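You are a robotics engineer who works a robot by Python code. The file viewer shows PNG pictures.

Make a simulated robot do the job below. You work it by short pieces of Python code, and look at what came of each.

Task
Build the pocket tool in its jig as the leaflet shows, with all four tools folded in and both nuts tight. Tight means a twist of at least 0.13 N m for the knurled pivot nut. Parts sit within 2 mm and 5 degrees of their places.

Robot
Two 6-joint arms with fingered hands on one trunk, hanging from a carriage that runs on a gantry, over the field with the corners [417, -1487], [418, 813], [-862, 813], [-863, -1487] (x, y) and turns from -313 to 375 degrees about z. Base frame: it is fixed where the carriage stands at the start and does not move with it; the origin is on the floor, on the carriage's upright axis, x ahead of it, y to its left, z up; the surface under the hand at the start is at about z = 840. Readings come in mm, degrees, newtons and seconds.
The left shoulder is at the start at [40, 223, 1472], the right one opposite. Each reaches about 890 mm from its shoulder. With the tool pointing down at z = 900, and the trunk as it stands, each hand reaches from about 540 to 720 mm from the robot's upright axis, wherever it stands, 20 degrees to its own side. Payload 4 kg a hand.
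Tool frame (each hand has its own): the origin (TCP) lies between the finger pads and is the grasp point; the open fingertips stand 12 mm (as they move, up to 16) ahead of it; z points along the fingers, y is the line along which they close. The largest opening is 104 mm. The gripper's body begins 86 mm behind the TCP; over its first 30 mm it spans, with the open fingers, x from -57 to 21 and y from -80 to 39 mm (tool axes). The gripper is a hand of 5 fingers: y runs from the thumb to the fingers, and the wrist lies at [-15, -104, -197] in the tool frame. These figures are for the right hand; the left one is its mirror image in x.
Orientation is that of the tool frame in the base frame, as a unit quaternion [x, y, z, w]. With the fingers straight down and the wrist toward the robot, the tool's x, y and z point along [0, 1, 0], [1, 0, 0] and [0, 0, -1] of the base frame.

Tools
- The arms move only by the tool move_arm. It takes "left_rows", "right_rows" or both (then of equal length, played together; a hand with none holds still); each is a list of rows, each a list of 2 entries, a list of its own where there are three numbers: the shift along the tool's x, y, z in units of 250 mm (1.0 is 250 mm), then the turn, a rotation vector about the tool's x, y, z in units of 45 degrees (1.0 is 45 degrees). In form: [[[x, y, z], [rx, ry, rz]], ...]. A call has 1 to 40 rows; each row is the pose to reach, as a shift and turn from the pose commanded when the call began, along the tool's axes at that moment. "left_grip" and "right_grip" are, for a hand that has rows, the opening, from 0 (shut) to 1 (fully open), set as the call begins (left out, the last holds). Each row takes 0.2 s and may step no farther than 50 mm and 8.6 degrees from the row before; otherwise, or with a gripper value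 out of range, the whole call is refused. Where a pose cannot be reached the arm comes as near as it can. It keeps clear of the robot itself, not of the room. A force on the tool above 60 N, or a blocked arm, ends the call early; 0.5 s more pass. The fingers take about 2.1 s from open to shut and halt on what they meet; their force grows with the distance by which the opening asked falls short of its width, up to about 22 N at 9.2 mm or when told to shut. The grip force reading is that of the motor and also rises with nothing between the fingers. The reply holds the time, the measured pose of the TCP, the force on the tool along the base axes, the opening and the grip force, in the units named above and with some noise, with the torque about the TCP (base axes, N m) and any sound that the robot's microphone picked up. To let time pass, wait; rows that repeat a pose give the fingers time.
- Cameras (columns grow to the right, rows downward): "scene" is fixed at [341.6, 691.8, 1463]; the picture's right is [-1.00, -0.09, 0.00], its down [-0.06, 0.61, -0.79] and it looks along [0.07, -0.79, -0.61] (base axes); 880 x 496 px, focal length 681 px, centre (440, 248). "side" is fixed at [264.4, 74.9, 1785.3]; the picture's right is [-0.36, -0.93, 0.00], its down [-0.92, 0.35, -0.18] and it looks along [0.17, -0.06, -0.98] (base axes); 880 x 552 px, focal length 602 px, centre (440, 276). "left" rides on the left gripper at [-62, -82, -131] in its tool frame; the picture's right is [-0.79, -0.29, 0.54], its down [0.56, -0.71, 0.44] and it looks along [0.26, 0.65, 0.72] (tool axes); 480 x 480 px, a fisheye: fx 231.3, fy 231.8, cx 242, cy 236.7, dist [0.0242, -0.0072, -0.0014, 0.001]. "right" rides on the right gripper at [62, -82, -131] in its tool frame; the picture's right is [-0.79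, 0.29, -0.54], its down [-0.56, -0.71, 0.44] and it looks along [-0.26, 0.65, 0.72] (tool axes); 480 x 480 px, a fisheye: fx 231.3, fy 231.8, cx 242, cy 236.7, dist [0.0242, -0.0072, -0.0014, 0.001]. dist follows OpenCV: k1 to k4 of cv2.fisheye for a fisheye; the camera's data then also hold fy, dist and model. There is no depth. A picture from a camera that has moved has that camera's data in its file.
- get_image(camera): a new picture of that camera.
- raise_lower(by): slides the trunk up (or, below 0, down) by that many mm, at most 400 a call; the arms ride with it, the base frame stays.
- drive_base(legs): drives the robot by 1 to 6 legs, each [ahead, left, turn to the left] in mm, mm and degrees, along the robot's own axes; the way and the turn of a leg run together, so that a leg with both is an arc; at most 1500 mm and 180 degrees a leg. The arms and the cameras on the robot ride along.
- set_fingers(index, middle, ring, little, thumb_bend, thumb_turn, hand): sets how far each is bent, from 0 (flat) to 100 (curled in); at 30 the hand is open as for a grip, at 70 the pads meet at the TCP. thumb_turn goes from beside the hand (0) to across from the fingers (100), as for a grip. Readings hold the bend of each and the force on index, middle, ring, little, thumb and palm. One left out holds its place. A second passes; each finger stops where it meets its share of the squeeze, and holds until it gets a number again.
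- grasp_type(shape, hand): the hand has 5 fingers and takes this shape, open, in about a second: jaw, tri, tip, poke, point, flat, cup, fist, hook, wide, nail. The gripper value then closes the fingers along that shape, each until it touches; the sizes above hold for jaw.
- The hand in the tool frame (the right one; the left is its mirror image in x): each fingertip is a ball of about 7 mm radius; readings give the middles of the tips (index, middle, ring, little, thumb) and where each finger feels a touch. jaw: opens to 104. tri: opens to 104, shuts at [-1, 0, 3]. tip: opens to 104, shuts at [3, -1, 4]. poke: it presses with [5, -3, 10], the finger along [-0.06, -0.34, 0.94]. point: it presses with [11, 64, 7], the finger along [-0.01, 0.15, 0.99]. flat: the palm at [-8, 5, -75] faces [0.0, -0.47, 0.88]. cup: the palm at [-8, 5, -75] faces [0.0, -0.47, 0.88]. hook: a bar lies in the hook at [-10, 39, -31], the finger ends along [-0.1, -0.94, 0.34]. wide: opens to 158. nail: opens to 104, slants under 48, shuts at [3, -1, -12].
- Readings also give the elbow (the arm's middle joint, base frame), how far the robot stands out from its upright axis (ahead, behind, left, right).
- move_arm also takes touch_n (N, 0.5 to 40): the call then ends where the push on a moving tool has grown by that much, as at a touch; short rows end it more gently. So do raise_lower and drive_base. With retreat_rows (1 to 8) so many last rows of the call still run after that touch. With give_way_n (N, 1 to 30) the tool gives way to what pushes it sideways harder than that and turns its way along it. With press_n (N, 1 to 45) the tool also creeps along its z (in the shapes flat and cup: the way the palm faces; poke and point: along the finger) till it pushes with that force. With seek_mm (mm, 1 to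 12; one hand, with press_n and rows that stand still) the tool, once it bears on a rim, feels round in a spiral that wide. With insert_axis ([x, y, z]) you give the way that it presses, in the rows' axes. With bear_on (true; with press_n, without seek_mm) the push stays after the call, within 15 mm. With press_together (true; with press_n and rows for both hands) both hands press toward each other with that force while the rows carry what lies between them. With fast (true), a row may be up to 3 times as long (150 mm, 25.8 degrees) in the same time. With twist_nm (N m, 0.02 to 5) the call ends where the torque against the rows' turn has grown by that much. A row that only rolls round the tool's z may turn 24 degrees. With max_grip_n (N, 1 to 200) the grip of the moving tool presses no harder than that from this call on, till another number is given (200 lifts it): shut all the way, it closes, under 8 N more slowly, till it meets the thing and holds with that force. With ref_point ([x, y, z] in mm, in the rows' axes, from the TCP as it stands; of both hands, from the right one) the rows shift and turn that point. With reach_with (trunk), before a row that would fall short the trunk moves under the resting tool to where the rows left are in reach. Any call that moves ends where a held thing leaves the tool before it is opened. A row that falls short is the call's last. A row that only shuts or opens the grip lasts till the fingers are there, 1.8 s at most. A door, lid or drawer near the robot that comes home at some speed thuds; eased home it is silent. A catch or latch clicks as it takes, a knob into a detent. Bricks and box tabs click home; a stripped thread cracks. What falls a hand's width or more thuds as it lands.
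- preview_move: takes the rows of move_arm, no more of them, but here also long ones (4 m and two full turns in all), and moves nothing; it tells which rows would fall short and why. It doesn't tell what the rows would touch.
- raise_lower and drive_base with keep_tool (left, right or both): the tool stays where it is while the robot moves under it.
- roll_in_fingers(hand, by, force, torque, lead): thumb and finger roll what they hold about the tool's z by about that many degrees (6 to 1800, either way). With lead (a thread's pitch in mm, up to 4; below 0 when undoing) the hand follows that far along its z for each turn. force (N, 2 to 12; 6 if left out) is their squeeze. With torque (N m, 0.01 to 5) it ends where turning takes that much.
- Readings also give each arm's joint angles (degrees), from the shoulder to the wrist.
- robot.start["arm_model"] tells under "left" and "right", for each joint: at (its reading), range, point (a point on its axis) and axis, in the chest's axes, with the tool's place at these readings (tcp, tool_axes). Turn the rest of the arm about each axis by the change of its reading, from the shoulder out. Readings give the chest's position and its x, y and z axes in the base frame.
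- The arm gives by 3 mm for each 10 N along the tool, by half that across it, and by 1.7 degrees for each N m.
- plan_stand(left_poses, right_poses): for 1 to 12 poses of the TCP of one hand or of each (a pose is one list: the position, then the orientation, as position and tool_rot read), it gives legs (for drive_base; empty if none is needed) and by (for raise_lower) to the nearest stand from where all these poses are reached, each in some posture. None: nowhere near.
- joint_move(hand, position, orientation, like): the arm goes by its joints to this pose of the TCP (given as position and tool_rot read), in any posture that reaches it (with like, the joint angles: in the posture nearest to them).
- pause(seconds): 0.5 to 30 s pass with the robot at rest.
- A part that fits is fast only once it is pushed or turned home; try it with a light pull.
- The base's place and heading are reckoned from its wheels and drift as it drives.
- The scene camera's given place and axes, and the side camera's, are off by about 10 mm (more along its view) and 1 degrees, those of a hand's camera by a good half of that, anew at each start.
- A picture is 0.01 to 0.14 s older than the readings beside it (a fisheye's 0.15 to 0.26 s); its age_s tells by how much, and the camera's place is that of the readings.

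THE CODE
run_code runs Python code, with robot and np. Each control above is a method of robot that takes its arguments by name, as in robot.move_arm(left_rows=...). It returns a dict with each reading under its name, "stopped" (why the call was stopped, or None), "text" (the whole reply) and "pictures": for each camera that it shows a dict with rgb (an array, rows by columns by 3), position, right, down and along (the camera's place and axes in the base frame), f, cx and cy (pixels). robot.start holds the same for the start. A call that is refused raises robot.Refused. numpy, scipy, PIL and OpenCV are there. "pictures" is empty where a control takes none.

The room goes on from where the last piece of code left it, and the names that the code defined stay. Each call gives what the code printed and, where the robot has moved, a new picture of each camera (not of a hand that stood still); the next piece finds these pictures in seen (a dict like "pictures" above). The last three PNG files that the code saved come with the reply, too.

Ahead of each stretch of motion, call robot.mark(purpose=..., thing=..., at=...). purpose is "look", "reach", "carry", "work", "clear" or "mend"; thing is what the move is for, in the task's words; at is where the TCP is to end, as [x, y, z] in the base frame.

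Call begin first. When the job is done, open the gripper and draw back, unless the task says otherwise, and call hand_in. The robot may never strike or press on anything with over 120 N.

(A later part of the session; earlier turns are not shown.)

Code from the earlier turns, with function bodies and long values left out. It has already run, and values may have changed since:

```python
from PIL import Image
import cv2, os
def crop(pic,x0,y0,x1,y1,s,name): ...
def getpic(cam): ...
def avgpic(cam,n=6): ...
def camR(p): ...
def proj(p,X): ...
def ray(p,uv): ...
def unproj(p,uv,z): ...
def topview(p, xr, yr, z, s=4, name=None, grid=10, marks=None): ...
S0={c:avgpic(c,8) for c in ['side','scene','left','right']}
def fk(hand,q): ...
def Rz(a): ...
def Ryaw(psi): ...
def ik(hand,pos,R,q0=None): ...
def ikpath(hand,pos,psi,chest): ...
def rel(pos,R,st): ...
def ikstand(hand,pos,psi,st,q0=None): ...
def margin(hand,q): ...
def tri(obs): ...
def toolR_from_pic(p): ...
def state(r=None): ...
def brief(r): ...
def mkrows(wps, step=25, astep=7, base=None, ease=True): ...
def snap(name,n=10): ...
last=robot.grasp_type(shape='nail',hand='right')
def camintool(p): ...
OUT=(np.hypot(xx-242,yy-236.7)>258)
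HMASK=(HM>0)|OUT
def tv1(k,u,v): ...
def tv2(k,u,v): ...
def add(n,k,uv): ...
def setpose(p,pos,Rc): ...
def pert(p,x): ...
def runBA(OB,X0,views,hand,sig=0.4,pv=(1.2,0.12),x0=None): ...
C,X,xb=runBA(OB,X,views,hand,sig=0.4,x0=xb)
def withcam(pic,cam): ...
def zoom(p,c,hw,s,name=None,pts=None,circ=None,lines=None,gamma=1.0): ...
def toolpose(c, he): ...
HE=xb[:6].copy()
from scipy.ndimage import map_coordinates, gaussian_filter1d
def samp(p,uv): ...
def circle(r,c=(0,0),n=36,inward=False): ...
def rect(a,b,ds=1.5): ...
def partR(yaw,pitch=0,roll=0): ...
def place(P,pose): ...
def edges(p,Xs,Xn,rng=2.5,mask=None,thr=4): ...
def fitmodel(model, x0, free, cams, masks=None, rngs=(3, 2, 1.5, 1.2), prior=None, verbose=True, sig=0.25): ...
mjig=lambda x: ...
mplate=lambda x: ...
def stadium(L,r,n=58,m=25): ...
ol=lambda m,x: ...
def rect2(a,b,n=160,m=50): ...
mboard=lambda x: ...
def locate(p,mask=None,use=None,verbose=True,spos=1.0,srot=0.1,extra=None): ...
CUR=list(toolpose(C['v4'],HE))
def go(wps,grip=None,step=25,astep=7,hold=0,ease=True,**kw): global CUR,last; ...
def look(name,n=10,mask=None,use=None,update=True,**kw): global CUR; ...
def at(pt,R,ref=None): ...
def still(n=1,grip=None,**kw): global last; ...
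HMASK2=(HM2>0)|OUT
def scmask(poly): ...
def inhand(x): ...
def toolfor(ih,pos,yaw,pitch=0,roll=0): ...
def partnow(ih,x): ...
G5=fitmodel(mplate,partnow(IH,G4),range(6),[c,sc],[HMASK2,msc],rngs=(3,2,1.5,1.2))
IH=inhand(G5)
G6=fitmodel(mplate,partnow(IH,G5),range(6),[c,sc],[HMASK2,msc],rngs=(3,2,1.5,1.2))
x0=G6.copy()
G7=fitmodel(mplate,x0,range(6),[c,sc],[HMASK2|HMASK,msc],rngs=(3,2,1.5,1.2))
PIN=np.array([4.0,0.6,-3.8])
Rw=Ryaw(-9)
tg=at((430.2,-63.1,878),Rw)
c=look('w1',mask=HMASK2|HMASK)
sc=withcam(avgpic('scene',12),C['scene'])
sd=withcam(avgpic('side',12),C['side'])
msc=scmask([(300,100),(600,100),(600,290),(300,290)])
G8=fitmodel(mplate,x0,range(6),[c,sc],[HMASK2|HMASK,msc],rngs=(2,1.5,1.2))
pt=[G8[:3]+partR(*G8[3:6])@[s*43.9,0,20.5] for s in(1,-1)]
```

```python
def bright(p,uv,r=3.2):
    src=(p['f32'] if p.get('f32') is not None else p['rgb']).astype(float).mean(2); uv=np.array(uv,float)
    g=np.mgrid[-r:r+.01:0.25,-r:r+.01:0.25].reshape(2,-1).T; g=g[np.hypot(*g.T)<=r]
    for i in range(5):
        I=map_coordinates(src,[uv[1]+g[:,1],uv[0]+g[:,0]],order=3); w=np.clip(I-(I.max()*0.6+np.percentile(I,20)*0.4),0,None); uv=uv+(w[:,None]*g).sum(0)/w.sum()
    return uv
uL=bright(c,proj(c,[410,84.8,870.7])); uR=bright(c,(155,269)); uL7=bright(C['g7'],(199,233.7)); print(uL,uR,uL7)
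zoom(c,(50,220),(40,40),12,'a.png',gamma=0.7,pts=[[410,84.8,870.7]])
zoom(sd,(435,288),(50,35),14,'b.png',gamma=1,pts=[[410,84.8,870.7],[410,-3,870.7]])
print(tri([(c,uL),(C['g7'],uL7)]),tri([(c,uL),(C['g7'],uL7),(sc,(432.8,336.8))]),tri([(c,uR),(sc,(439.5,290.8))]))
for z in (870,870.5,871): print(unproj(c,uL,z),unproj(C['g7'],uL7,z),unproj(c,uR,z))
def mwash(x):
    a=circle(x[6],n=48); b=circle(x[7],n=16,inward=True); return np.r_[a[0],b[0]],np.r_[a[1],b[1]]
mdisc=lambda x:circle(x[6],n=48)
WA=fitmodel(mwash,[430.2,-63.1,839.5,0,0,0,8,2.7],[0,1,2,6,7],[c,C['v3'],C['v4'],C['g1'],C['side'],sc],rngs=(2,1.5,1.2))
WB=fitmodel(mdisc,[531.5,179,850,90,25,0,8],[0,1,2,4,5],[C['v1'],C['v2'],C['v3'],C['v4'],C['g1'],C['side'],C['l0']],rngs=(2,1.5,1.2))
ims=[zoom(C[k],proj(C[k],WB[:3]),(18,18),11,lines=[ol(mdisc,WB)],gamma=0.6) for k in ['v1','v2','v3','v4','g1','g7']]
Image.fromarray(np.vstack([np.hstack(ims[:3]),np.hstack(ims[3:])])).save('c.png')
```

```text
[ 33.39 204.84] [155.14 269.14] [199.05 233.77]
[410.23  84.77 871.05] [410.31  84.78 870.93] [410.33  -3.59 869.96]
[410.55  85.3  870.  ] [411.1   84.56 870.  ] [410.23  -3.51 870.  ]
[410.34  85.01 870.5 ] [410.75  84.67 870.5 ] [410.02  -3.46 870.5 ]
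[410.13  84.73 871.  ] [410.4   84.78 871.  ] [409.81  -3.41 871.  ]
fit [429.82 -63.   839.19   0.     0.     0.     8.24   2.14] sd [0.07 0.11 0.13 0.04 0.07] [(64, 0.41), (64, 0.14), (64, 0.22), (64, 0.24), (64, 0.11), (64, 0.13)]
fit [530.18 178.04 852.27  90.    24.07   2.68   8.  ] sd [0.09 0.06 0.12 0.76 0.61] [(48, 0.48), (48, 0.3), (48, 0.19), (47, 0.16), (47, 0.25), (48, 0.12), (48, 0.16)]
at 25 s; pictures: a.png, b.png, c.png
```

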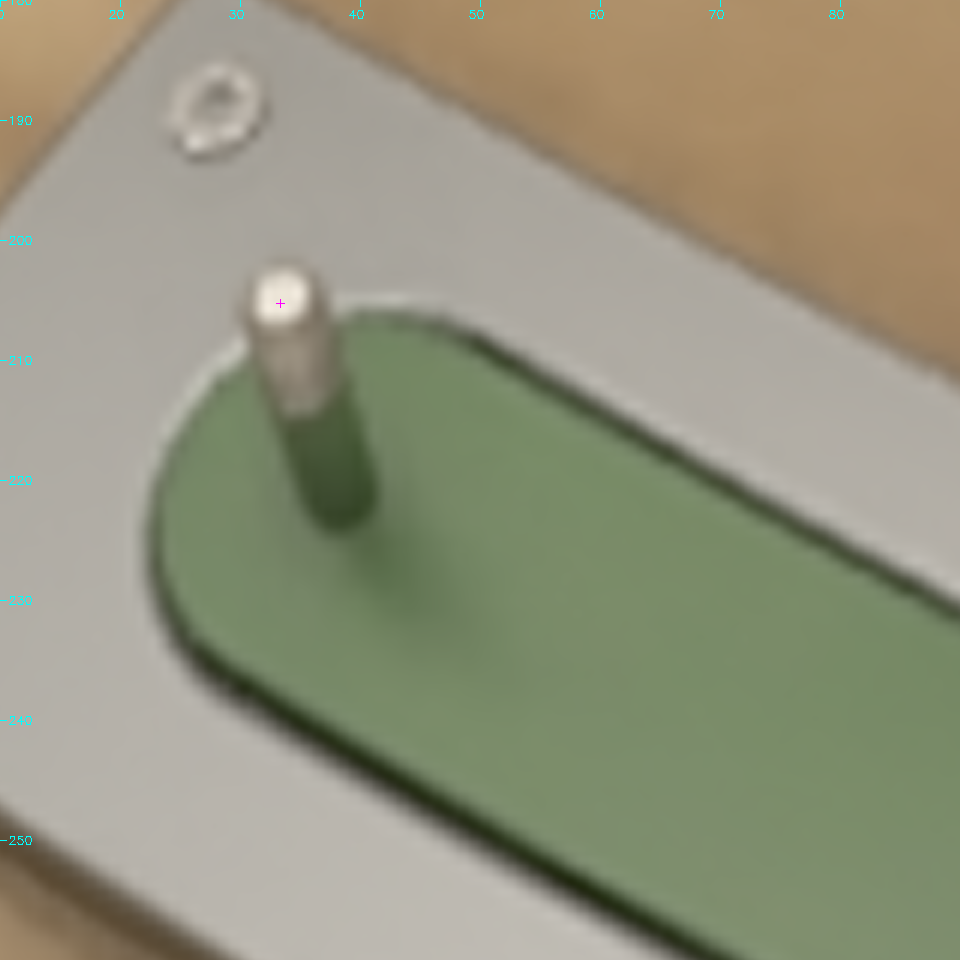

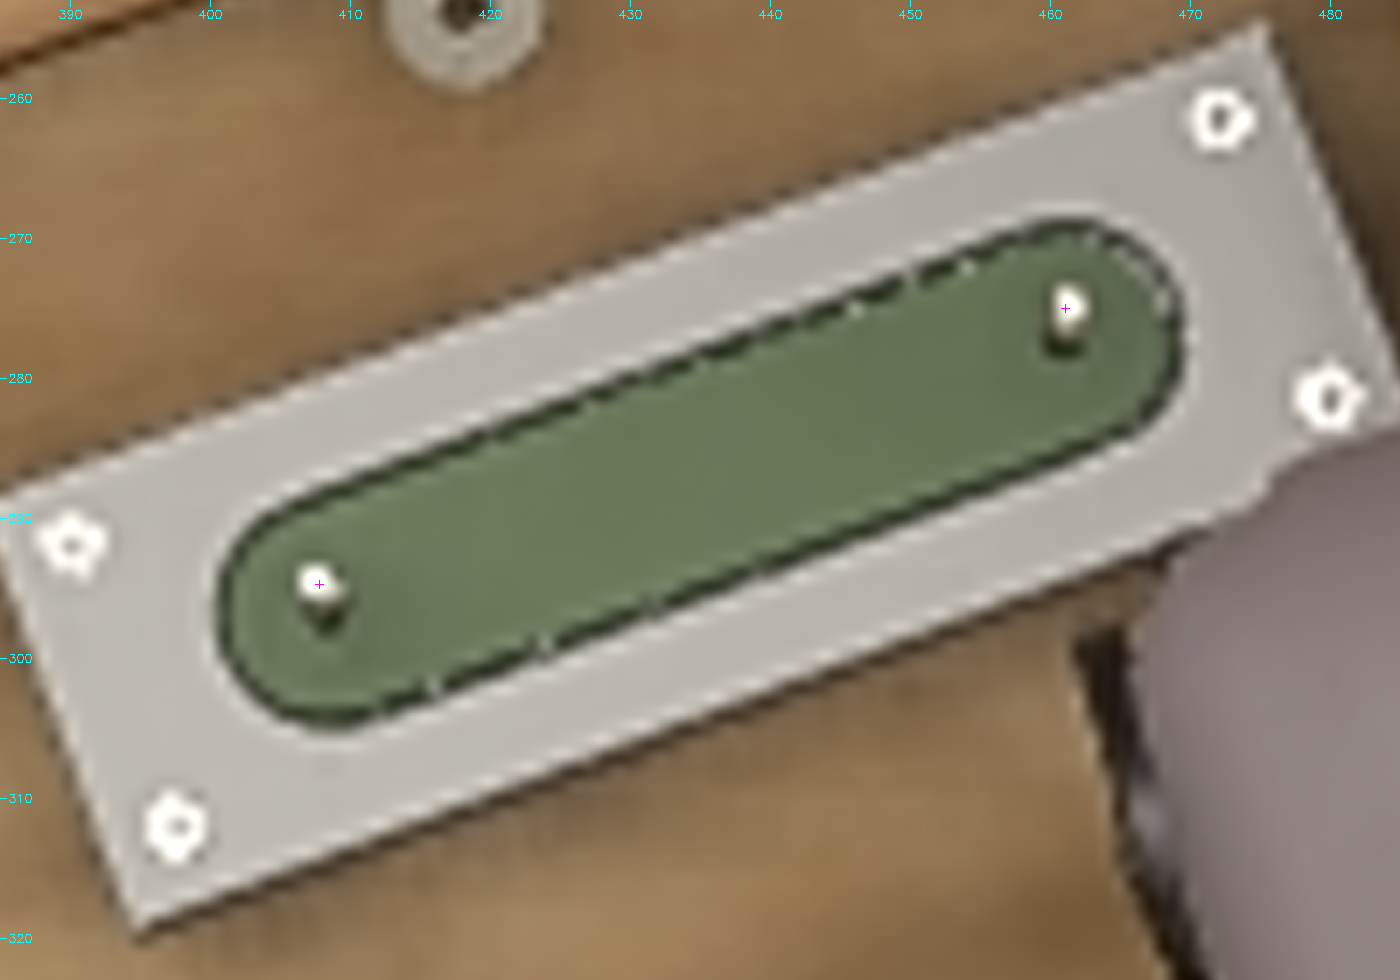

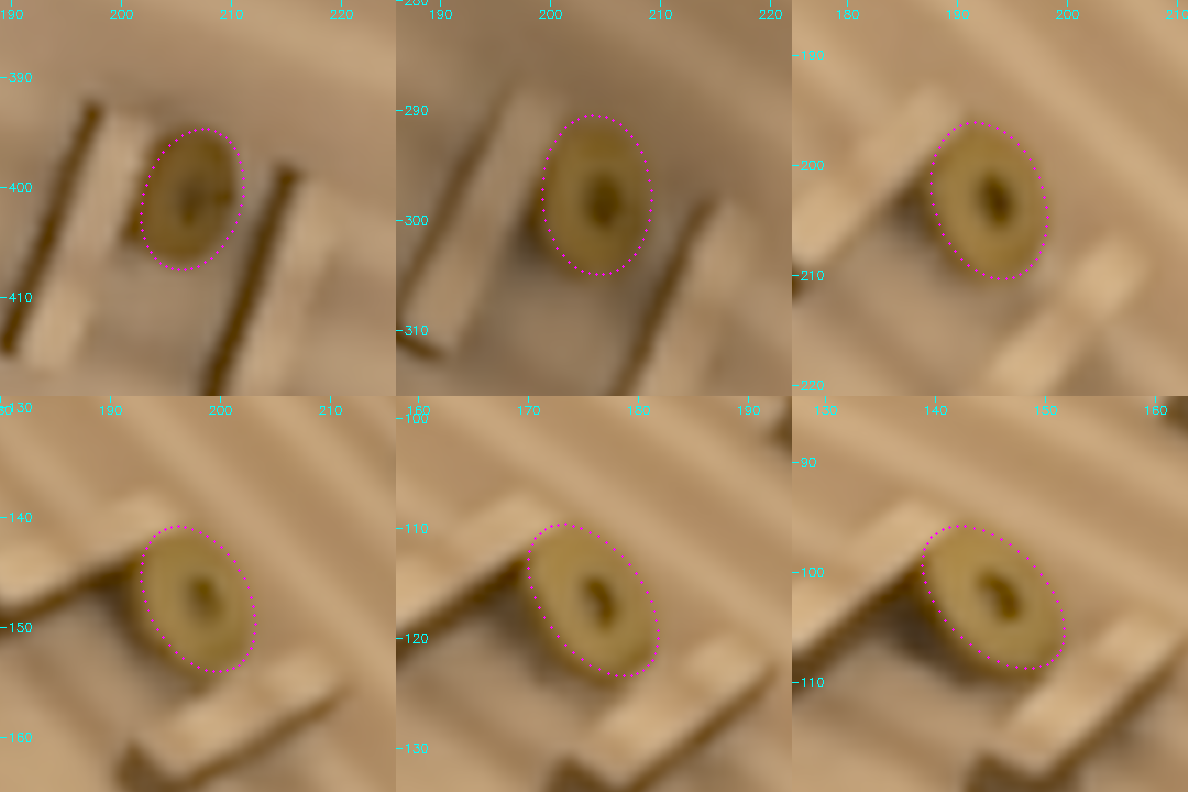

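```python
PL=np.array([410.3,84.8,870.8]); PR=np.array([410.1,-3.4,870.6])
GS=np.array([410.2,40.7,850.3,90,0,0,87.8,12.1]); 
tp7,tR7=toolpose(C['g7'],HE)
for n,a,b in [('iDIP',(259,223),(407.2,318)),('iPIP',(277,192),(396,304.5)),('tIP',(240,333),(469,321.5)),('mPIP',(286,240),(418,302))]:
    X_=tri([(C['g7'],a),(C['scene'],b)]); print(n,tR7.T@(X_-tp7),proj(C['g7'],X_),proj(C['scene'],X_))
go([at((429.8,-63,843),Rw)],step=14,hold=1)
c=look('w2',mask=HMASK2|HMASK); print('pinch',CUR[0]+CUR[1]@PIN)
zoom(c,(245,275),(50,55),10,'a.png',lines=[ol(mwash,WA)],gamma=0.7,pts=[CUR[0]+CUR[1]@PIN])
```

```text
iDIP [ 13.11  37.96 -16.5 ] [257.59 223.51] [406.93 317.19]
iPIP [ 18.19  50.36 -40.69] [276.18 192.21] [395.92 304.04]
tIP [ -2.49 -41.58 -12.04] [240.12 332.89] [469.06 321.58]
mPIP [ -6.24  28.12 -29.03] [285.3  240.17] [417.93 301.62]
t 25.9 pos [428.9 -66.4 841.9] rpy [-0.32 -0.03 -9.17] F [-0.6, -0.8, -0.4]  T [-0.01, 0.02, -0.01] w 27.8 gf 0.0 ff [0.0, 0.0, 0.1, 0.0, 0.0, 0.0] stopped None
   tips [7.8, 19.8, -11.8] [-0.3, -21.8, -13.0] q [-7.4, 29.5, 0.0, 74.8, 30.1, -32.4, 1.5]
   >> right joints allow a turn about the tool's z of: [130.0, -70.0]
loc d [-0.44  1.2   1.72 -0.14  0.19 -0.03] sd [0.15 0.22 0.18] n 552 med 0.28 tool [428.83 -68.55 840.55] [-0.27  0.11 -9.17]
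   seen - expected [ 0.25 -1.69  1.35] [-0.25  0.15 -0.17]
pinch [430.07 -64.68 844.33]
at 26 s; pictures: scene, right, side, a.png
```

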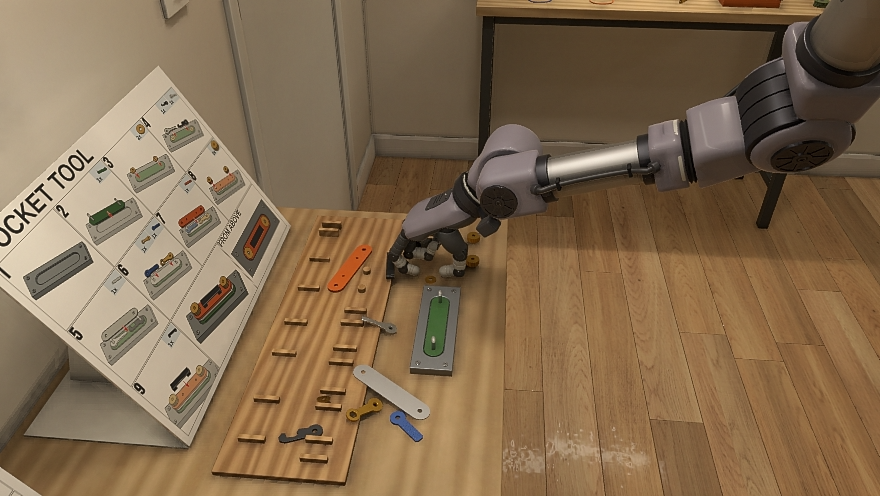

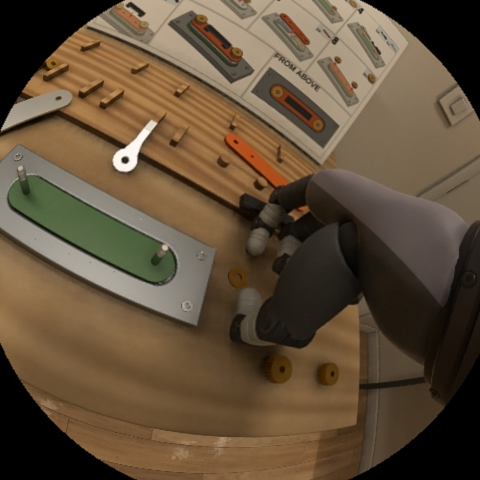

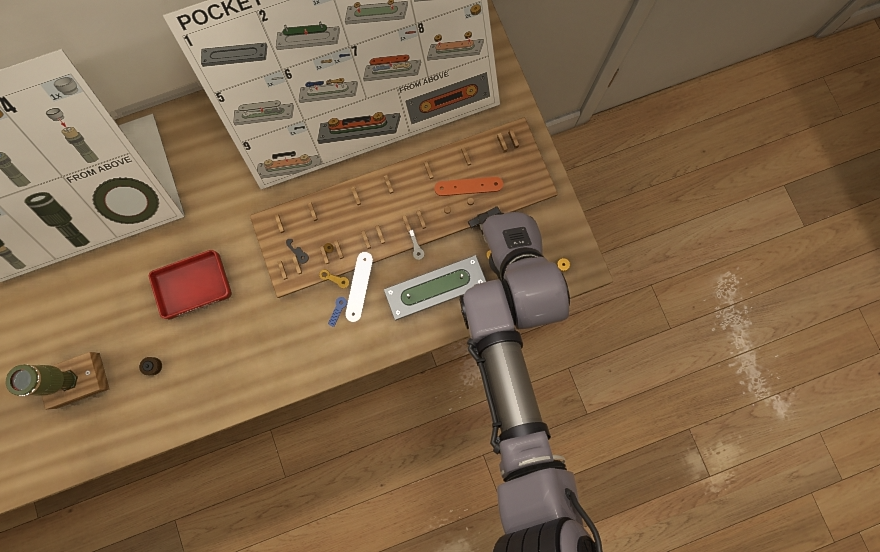

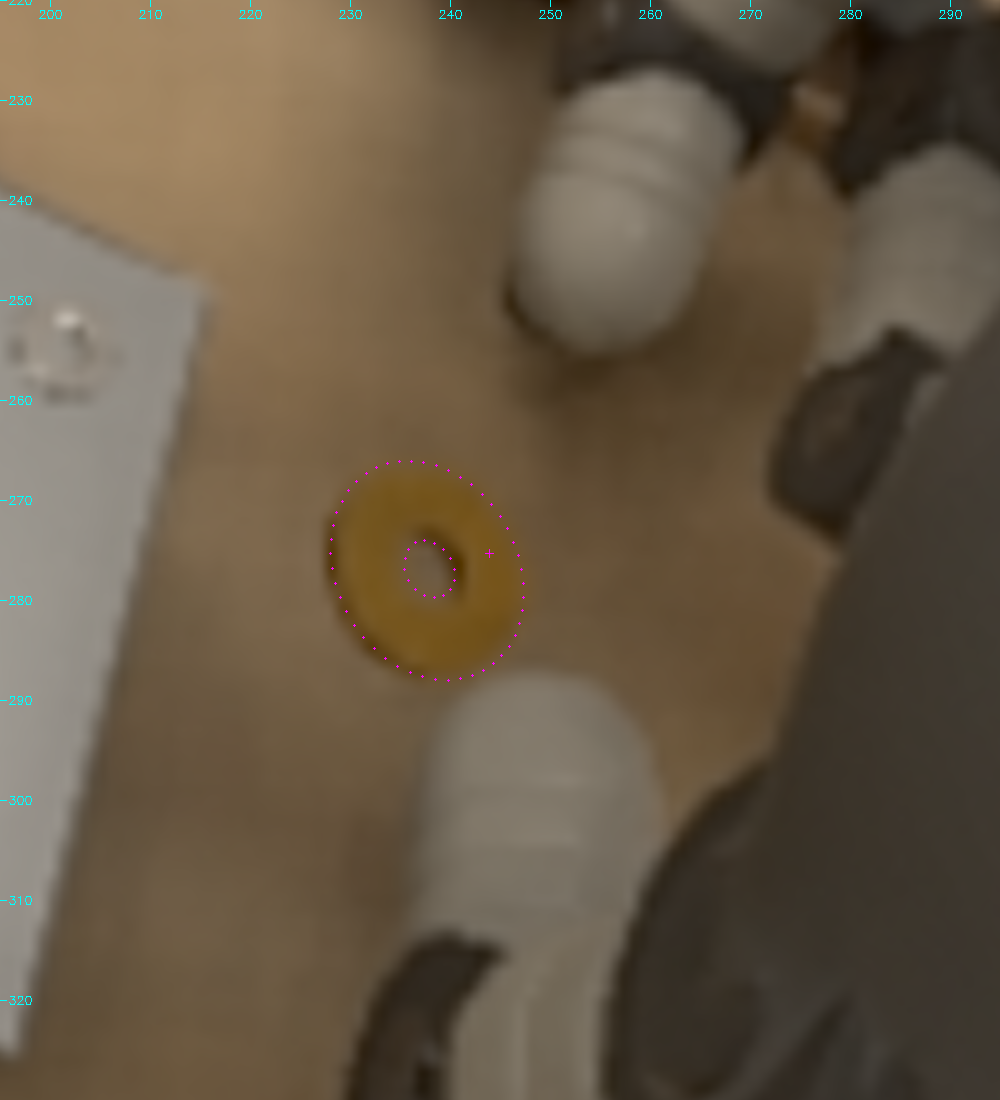

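```python
p_=CUR[0]+CUR[1]@PIN
go([(CUR[0]+[429.8-p_[0],-63-p_[1],0],Rw)],hold=5,press_n=3)
print(last['right_touch'])
c=look('w3',mask=HMASK2|HMASK); print('pinch',CUR[0]+CUR[1]@PIN)
zoom(c,(245,275),(50,55),10,'a.png',lines=[ol(mwash,WA)],gamma=0.7,pts=[CUR[0]+CUR[1]@PIN])
```

```text
t 27.4 pos [429.9 -66.7 834.9] rpy [-0.32 -0.03 -9.17] F [-1.1, 0.8, 0.8] [-0.03, 0.15, -0.14] T [0.02, 0.02, -0.03] w 27.8 gf 0.0 ff [0.6, 0.0, 0.1, 0.1, 0.6, 0.0] stopped None
   tips [7.8, 19.8, -11.8] [-0.3, -21.8, -13.0] q [-6.6, 28.8, 0.0, 73.0, 30.4, -31.6, 0.2]
   >> right joints allow a turn about the tool's z of: [130.0, -60.0]
[[10.8, 15.2, -4.5], None, None, None, [5.3, -17.9, -4.9]]
loc d [-0.3   1.23  2.06 -0.15  0.18  0.01] sd [0.14 0.21 0.18] n 537 med 0.28 tool [429.51 -67.7  833.39] [-0.25  0.01 -9.19]
   seen - expected [ 0.95 -0.83 -7.16] [-0.24  0.05 -0.19]
pinch [430.75 -63.83 837.17]
at 28 s; pictures: scene, right, side, a.png
```

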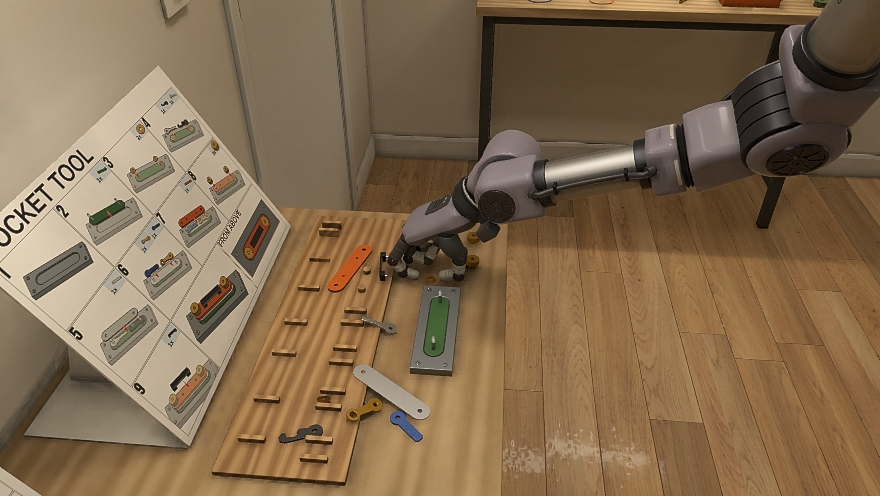

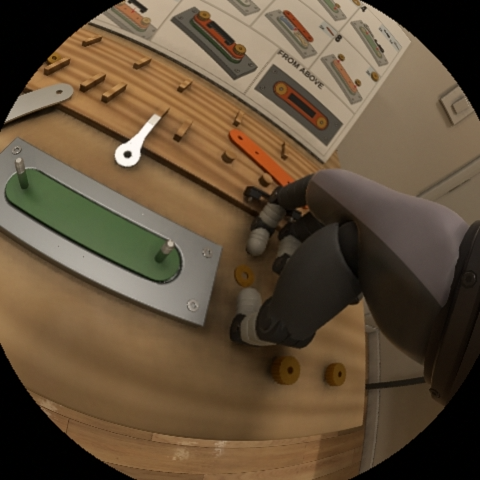

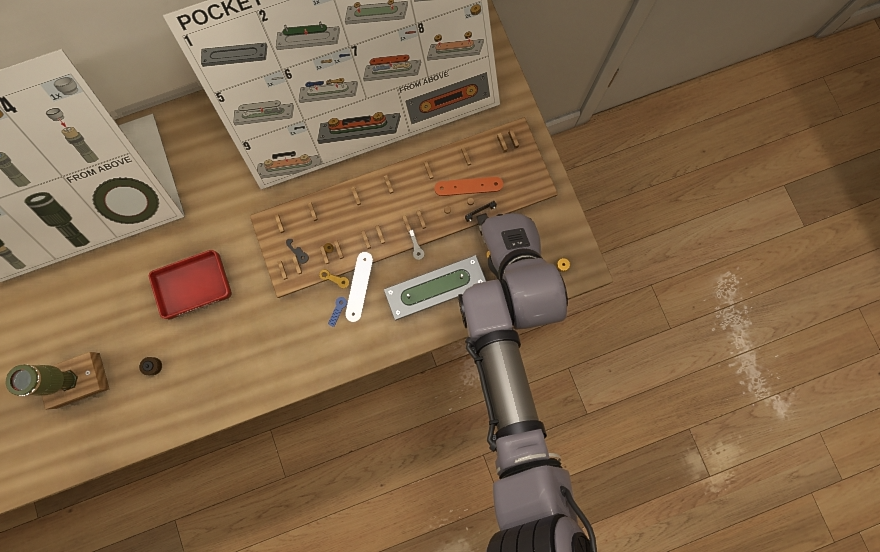

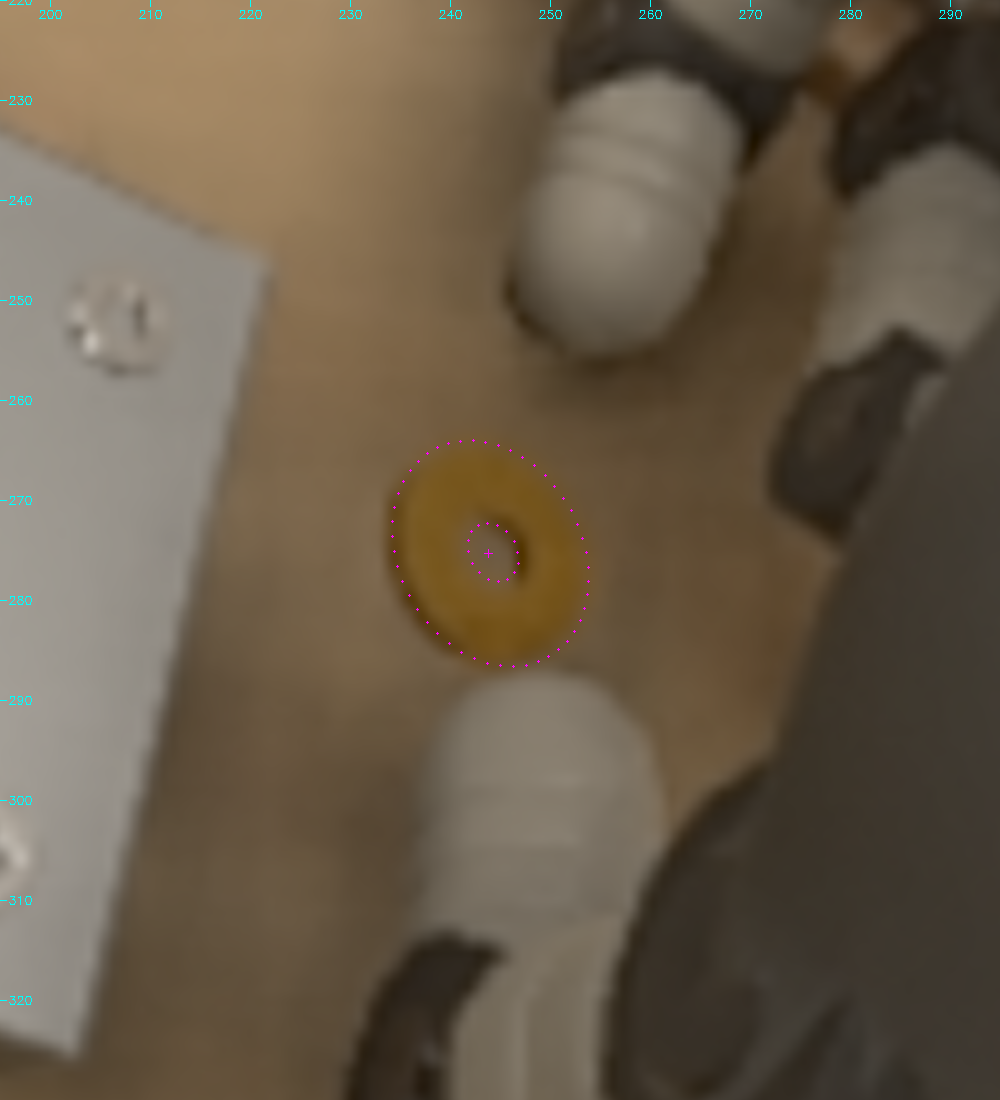

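```python
sc=withcam(avgpic('scene',12),C['scene']); sd=withcam(avgpic('side',12),C['side'])
a=zoom(sc,(395,262),(30,30),12,gamma=0.6); b=zoom(C['scene'] if False else withcam(S0['scene'],C['scene']),(395,262),(30,30),12,gamma=0.6)
Image.fromarray(np.hstack([b,a])).save('a.png')
a=zoom(sd,(483,213),(30,25),12,gamma=0.6); b=zoom(C['side'],(483,213),(30,25),12,gamma=0.6)
Image.fromarray(np.hstack([b,a])).save('b.png')
ims=[zoom(C['w3'],(265,195),(35,30),7,gamma=0.5),zoom(C['w2'],(265,205),(35,30),7,gamma=0.5),zoom(C['w1'],(245,225),(35,30),7,gamma=0.5),zoom(C['v3'],proj(C['v3'],[490,-75,855]),(35,30),7,gamma=0.5),zoom(C['v4'],proj(C['v4'],[490,-75,855]),(35,30),7,gamma=0.5),zoom(C['v0'],proj(C['v0'],[490,-75,855]),(35,30),7,gamma=0.5)]
Image.fromarray(np.vstack([np.hstack(ims[:3]),np.hstack(ims[3:])])).save('c.png')
```

```text
at 28 s; pictures: a.png, b.png, c.png
```

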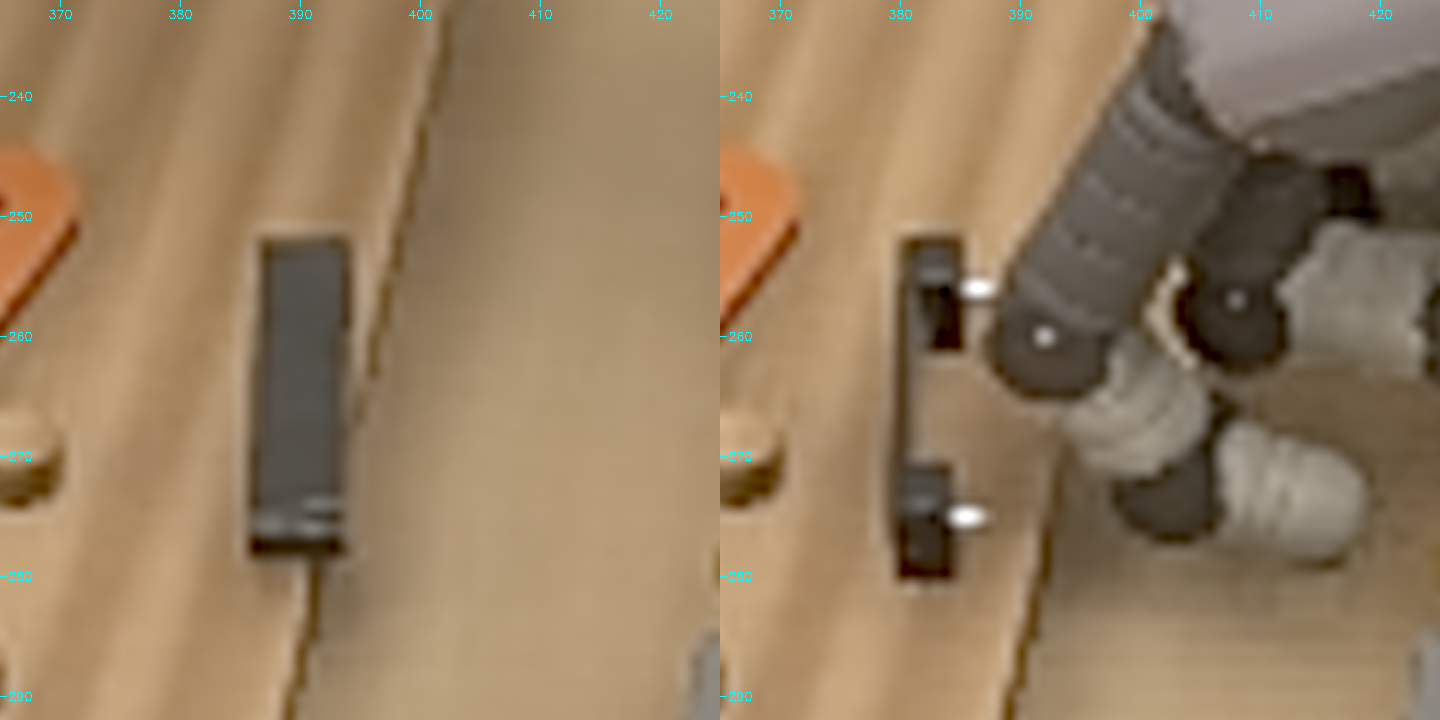

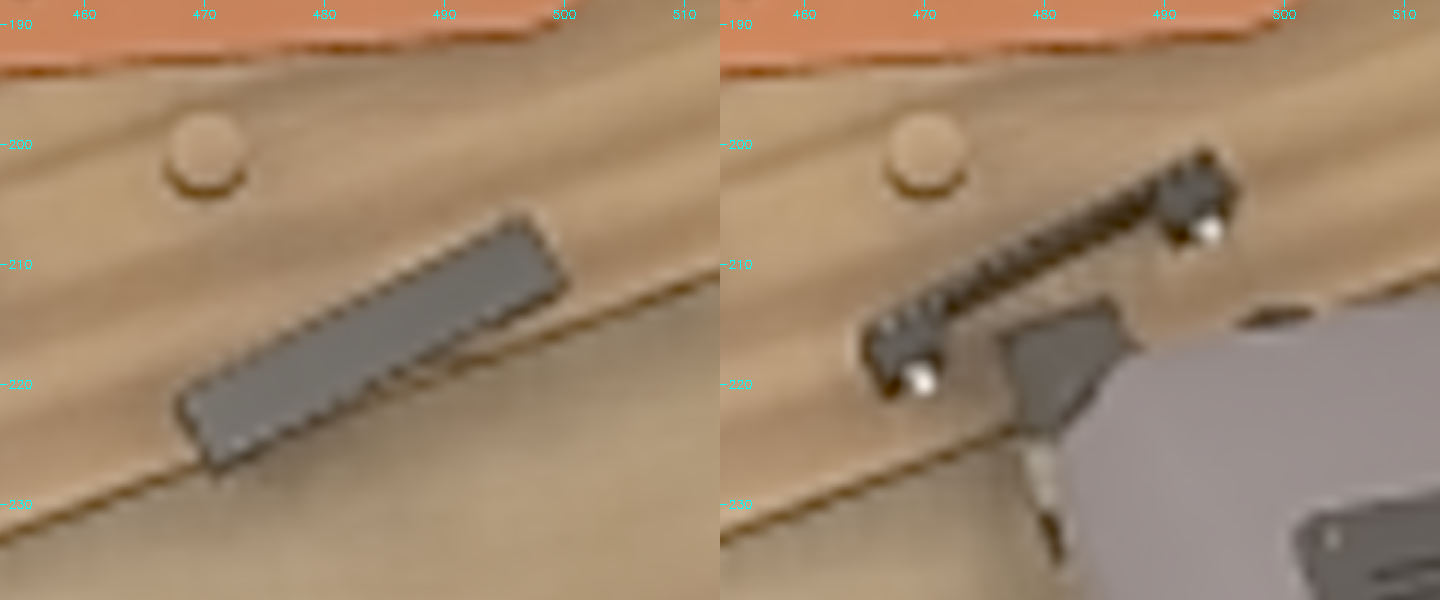

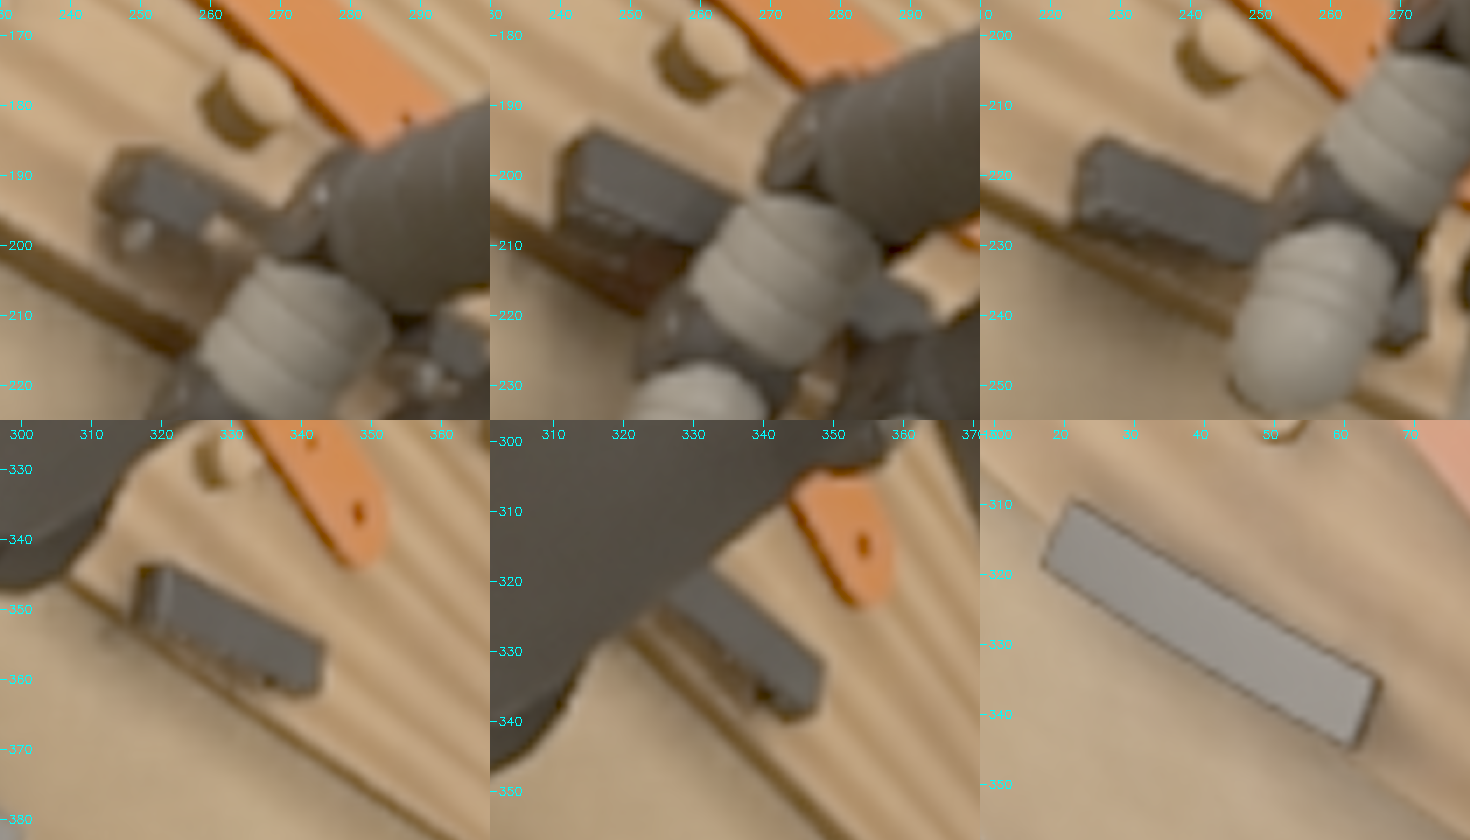

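```python
still(1,grip=0.0,max_grip_n=5,press_n=3)
c=look('w4',mask=HMASK2|HMASK); print('pinch',CUR[0]+CUR[1]@PIN)
a=zoom(c,(248,272),(35,40),10,lines=[ol(mwash,WA)],gamma=0.6,pts=[CUR[0]+CUR[1]@PIN])
Image.fromarray(a).save('a.png')
```

```text
t 28.7 pos [430.1 -66.3 835. ] rpy [-0.32 -0.03 -9.17] F [-0.6, 1.3, 5.0]  T [0.02, -0.01, 0.0] w 10.0 gf 5.0 ff [4.0, 0.1, 0.1, 0.0, 5.0, 0.1] stopped None
   tips [7.3, 9.3, -12.1] [1.6, -16.5, -13.2] q [-6.6, 28.7, 0.0, 73.0, 30.4, -31.6, 0.2]
   >> right joints allow a turn about the tool's z of: [130.0, -60.0]
   touch [[7.1, 6.4, -4.9], None, None, None, [5.4, -11.5, -5.0]]
loc d [-0.77  1.89  2.4  -0.14  0.2   0.04] sd [0.14 0.2  0.18] n 542 med 0.26 tool [429.31 -67.33 832.67] [-0.21 -0.   -9.17]
   seen - expected [-0.2   0.37 -0.71] [ 0.03 -0.02  0.02]
pinch [430.55 -63.46 836.46]
at 29 s; pictures: scene, right, side, a.png
```

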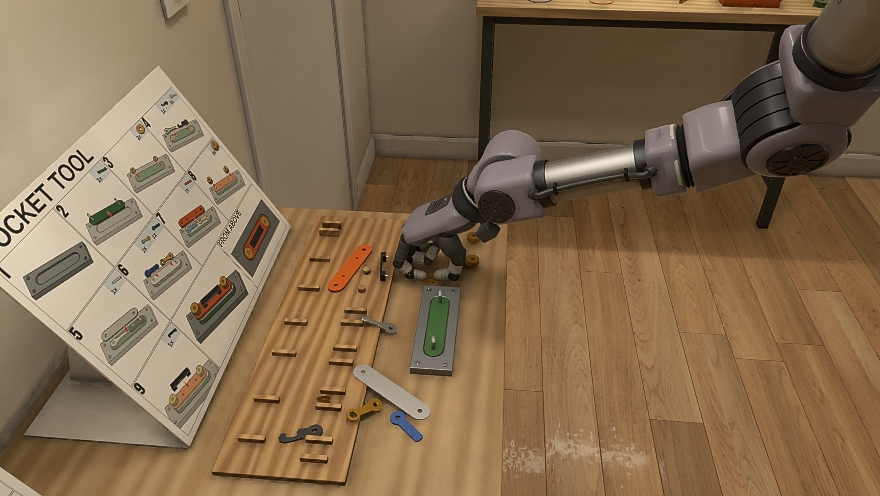

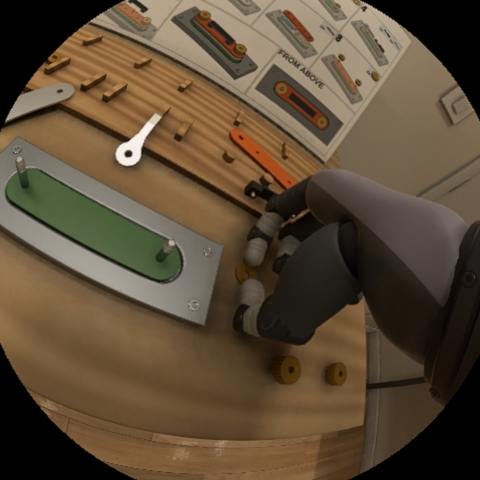

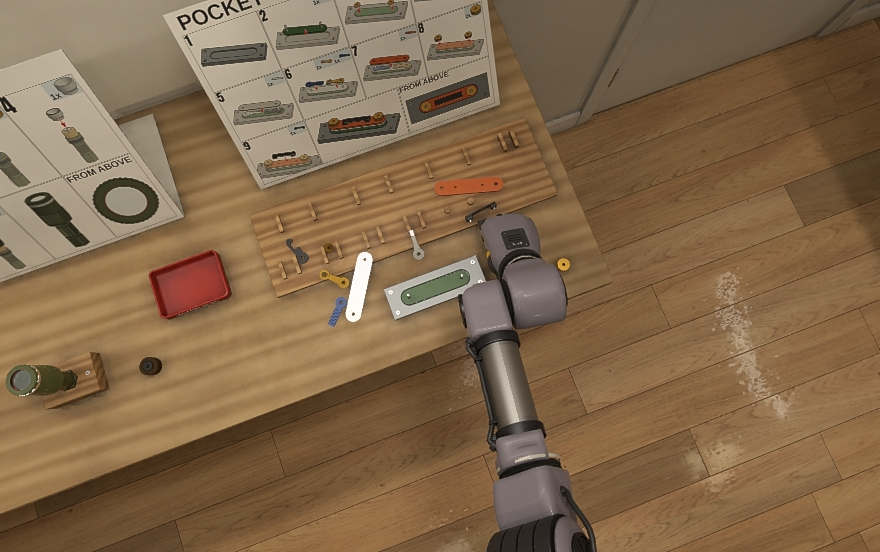

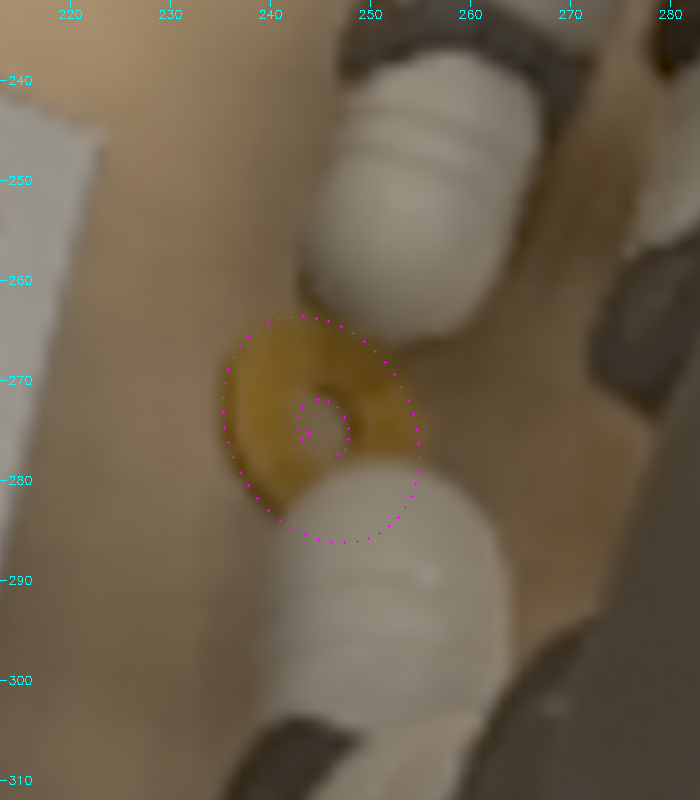

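```python
def fingermask(w):
    # hand mask for nail shape at opening w (approximate), tight around the fingertips
    m=np.zeros((480,480),np.uint8); f=(w-10)/(36.8-10)
    ic=np.array([253,257.3])+f*np.array([2.8,-18.1]); tc=np.array([251.5,290.5])+f*np.array([-5.5,14.8])
    cv2.line(m,tuple(np.round(ic).astype(int).tolist()),tuple(np.round(ic+[8,-30]).astype(int).tolist()),1,23)
    cv2.line(m,tuple(np.round(ic+[8,-30]).astype(int).tolist()),(290,190),1,30)
    cv2.line(m,tuple(np.round(tc).astype(int).tolist()),tuple(np.round(tc+[-3,35]).astype(int).tolist()),1,28)
    cv2.fillPoly(m,[np.array([(310,165),(345,165),(400,178),(480,212),(480,480),(440,410),(400,385),(375,345),(358,318),(335,330),(310,350),(280,353),(226,354),(226,315),(256,305),(268,290),(269,262),(275,235),(270,200),(275,177)])],1)
    return (m>0)|OUT
W4=fitmodel(mdisc,[430,-63,839.2,0,0,0,8.24],[0,1],[c],[fingermask(10)],rngs=(1.5,1.2))
IH=inhand(W4); print(IH[0])
robot.mark(purpose='carry',thing='washer',at=[409,-7,850])
R_=CUR[1]
tgt=PR+[0,0,6]-R_@IH[0]
go([(CUR[0]+[0,0,24],R_)],step=8,ease=False)
go([(CUR[0]+[-4,12,16],R_),(tgt+[0,-8,7],R_),(tgt,R_)],step=14,hold=1)
c=look('w5',mask=HMASK2|HMASK|fingermask(10))
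sc=withcam(avgpic('scene',12),C['scene'])
W5=partnow(IH,W4); print(W5)
zoom(c,(245,275),(35,40),10,'a.png',lines=[ol(mdisc,W5)],gamma=0.6,pts=[PR,W5[:3]])
zoom(sc,(440,290),(35,30),14,'b.png',lines=[ol(mdisc,W5)],gamma=0.7,pts=[PR,W5[:3]])
```

```text
fit [430.37 -63.76 839.2    0.     0.     0.     8.24] sd [0.17 0.11] [(20, 0.13)]
[ 3.66  0.48 -6.54]
t 29.7 pos [428.3 -67.  857.9] rpy [-0.41  0.05 -9.17] F [0.3, -0.3, -0.4]  T [0.05, 0.0, 0.02] w 8.2 gf 5.2 ff [5.1, 0.0, 0.0, 0.0, 5.2, 0.0] stopped None
   tips [7.4, 9.0, -11.4] [0.8, -16.0, -12.7] q [-9.2, 30.9, 0.0, 78.7, 29.0, -34.3, 4.5]
   >> right joints allow a turn about the tool's z of: [140.0, -80.0]
t 31.8 pos [408.1  -4.6 869.5] rpy [-0.4  -0.11 -9.17] F [1.1, 0.4, -0.2]  T [0.0, -0.03, -0.01] w 8.2 gf 5.2 ff [5.0, 0.0, 0.0, 0.0, 4.9, 0.1] stopped None
   tips [7.4, 9.0, -11.4] [0.8, -16.0, -12.7] q [-16.1, 26.0, 0.0, 90.7, 16.7, -38.4, 14.2]
   >> right joints allow a turn about the tool's z of: [170.0, -160.0]
loc d [ 0.13  1.36  2.29 -0.09  0.17 -0.04] sd [0.31 0.22 0.19] n 593 med 0.24 tool [407.79  -7.14 868.82] [-0.24  0.2  -9.2 ]
   seen - expected [-1.26 -0.18 -1.26] [ 0.01  0.21 -0.04]
[408.87  -3.58 875.34  -0.04  -0.21   0.01   8.24]
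at 32 s; pictures: scene, right, side, a.png, b.png
```

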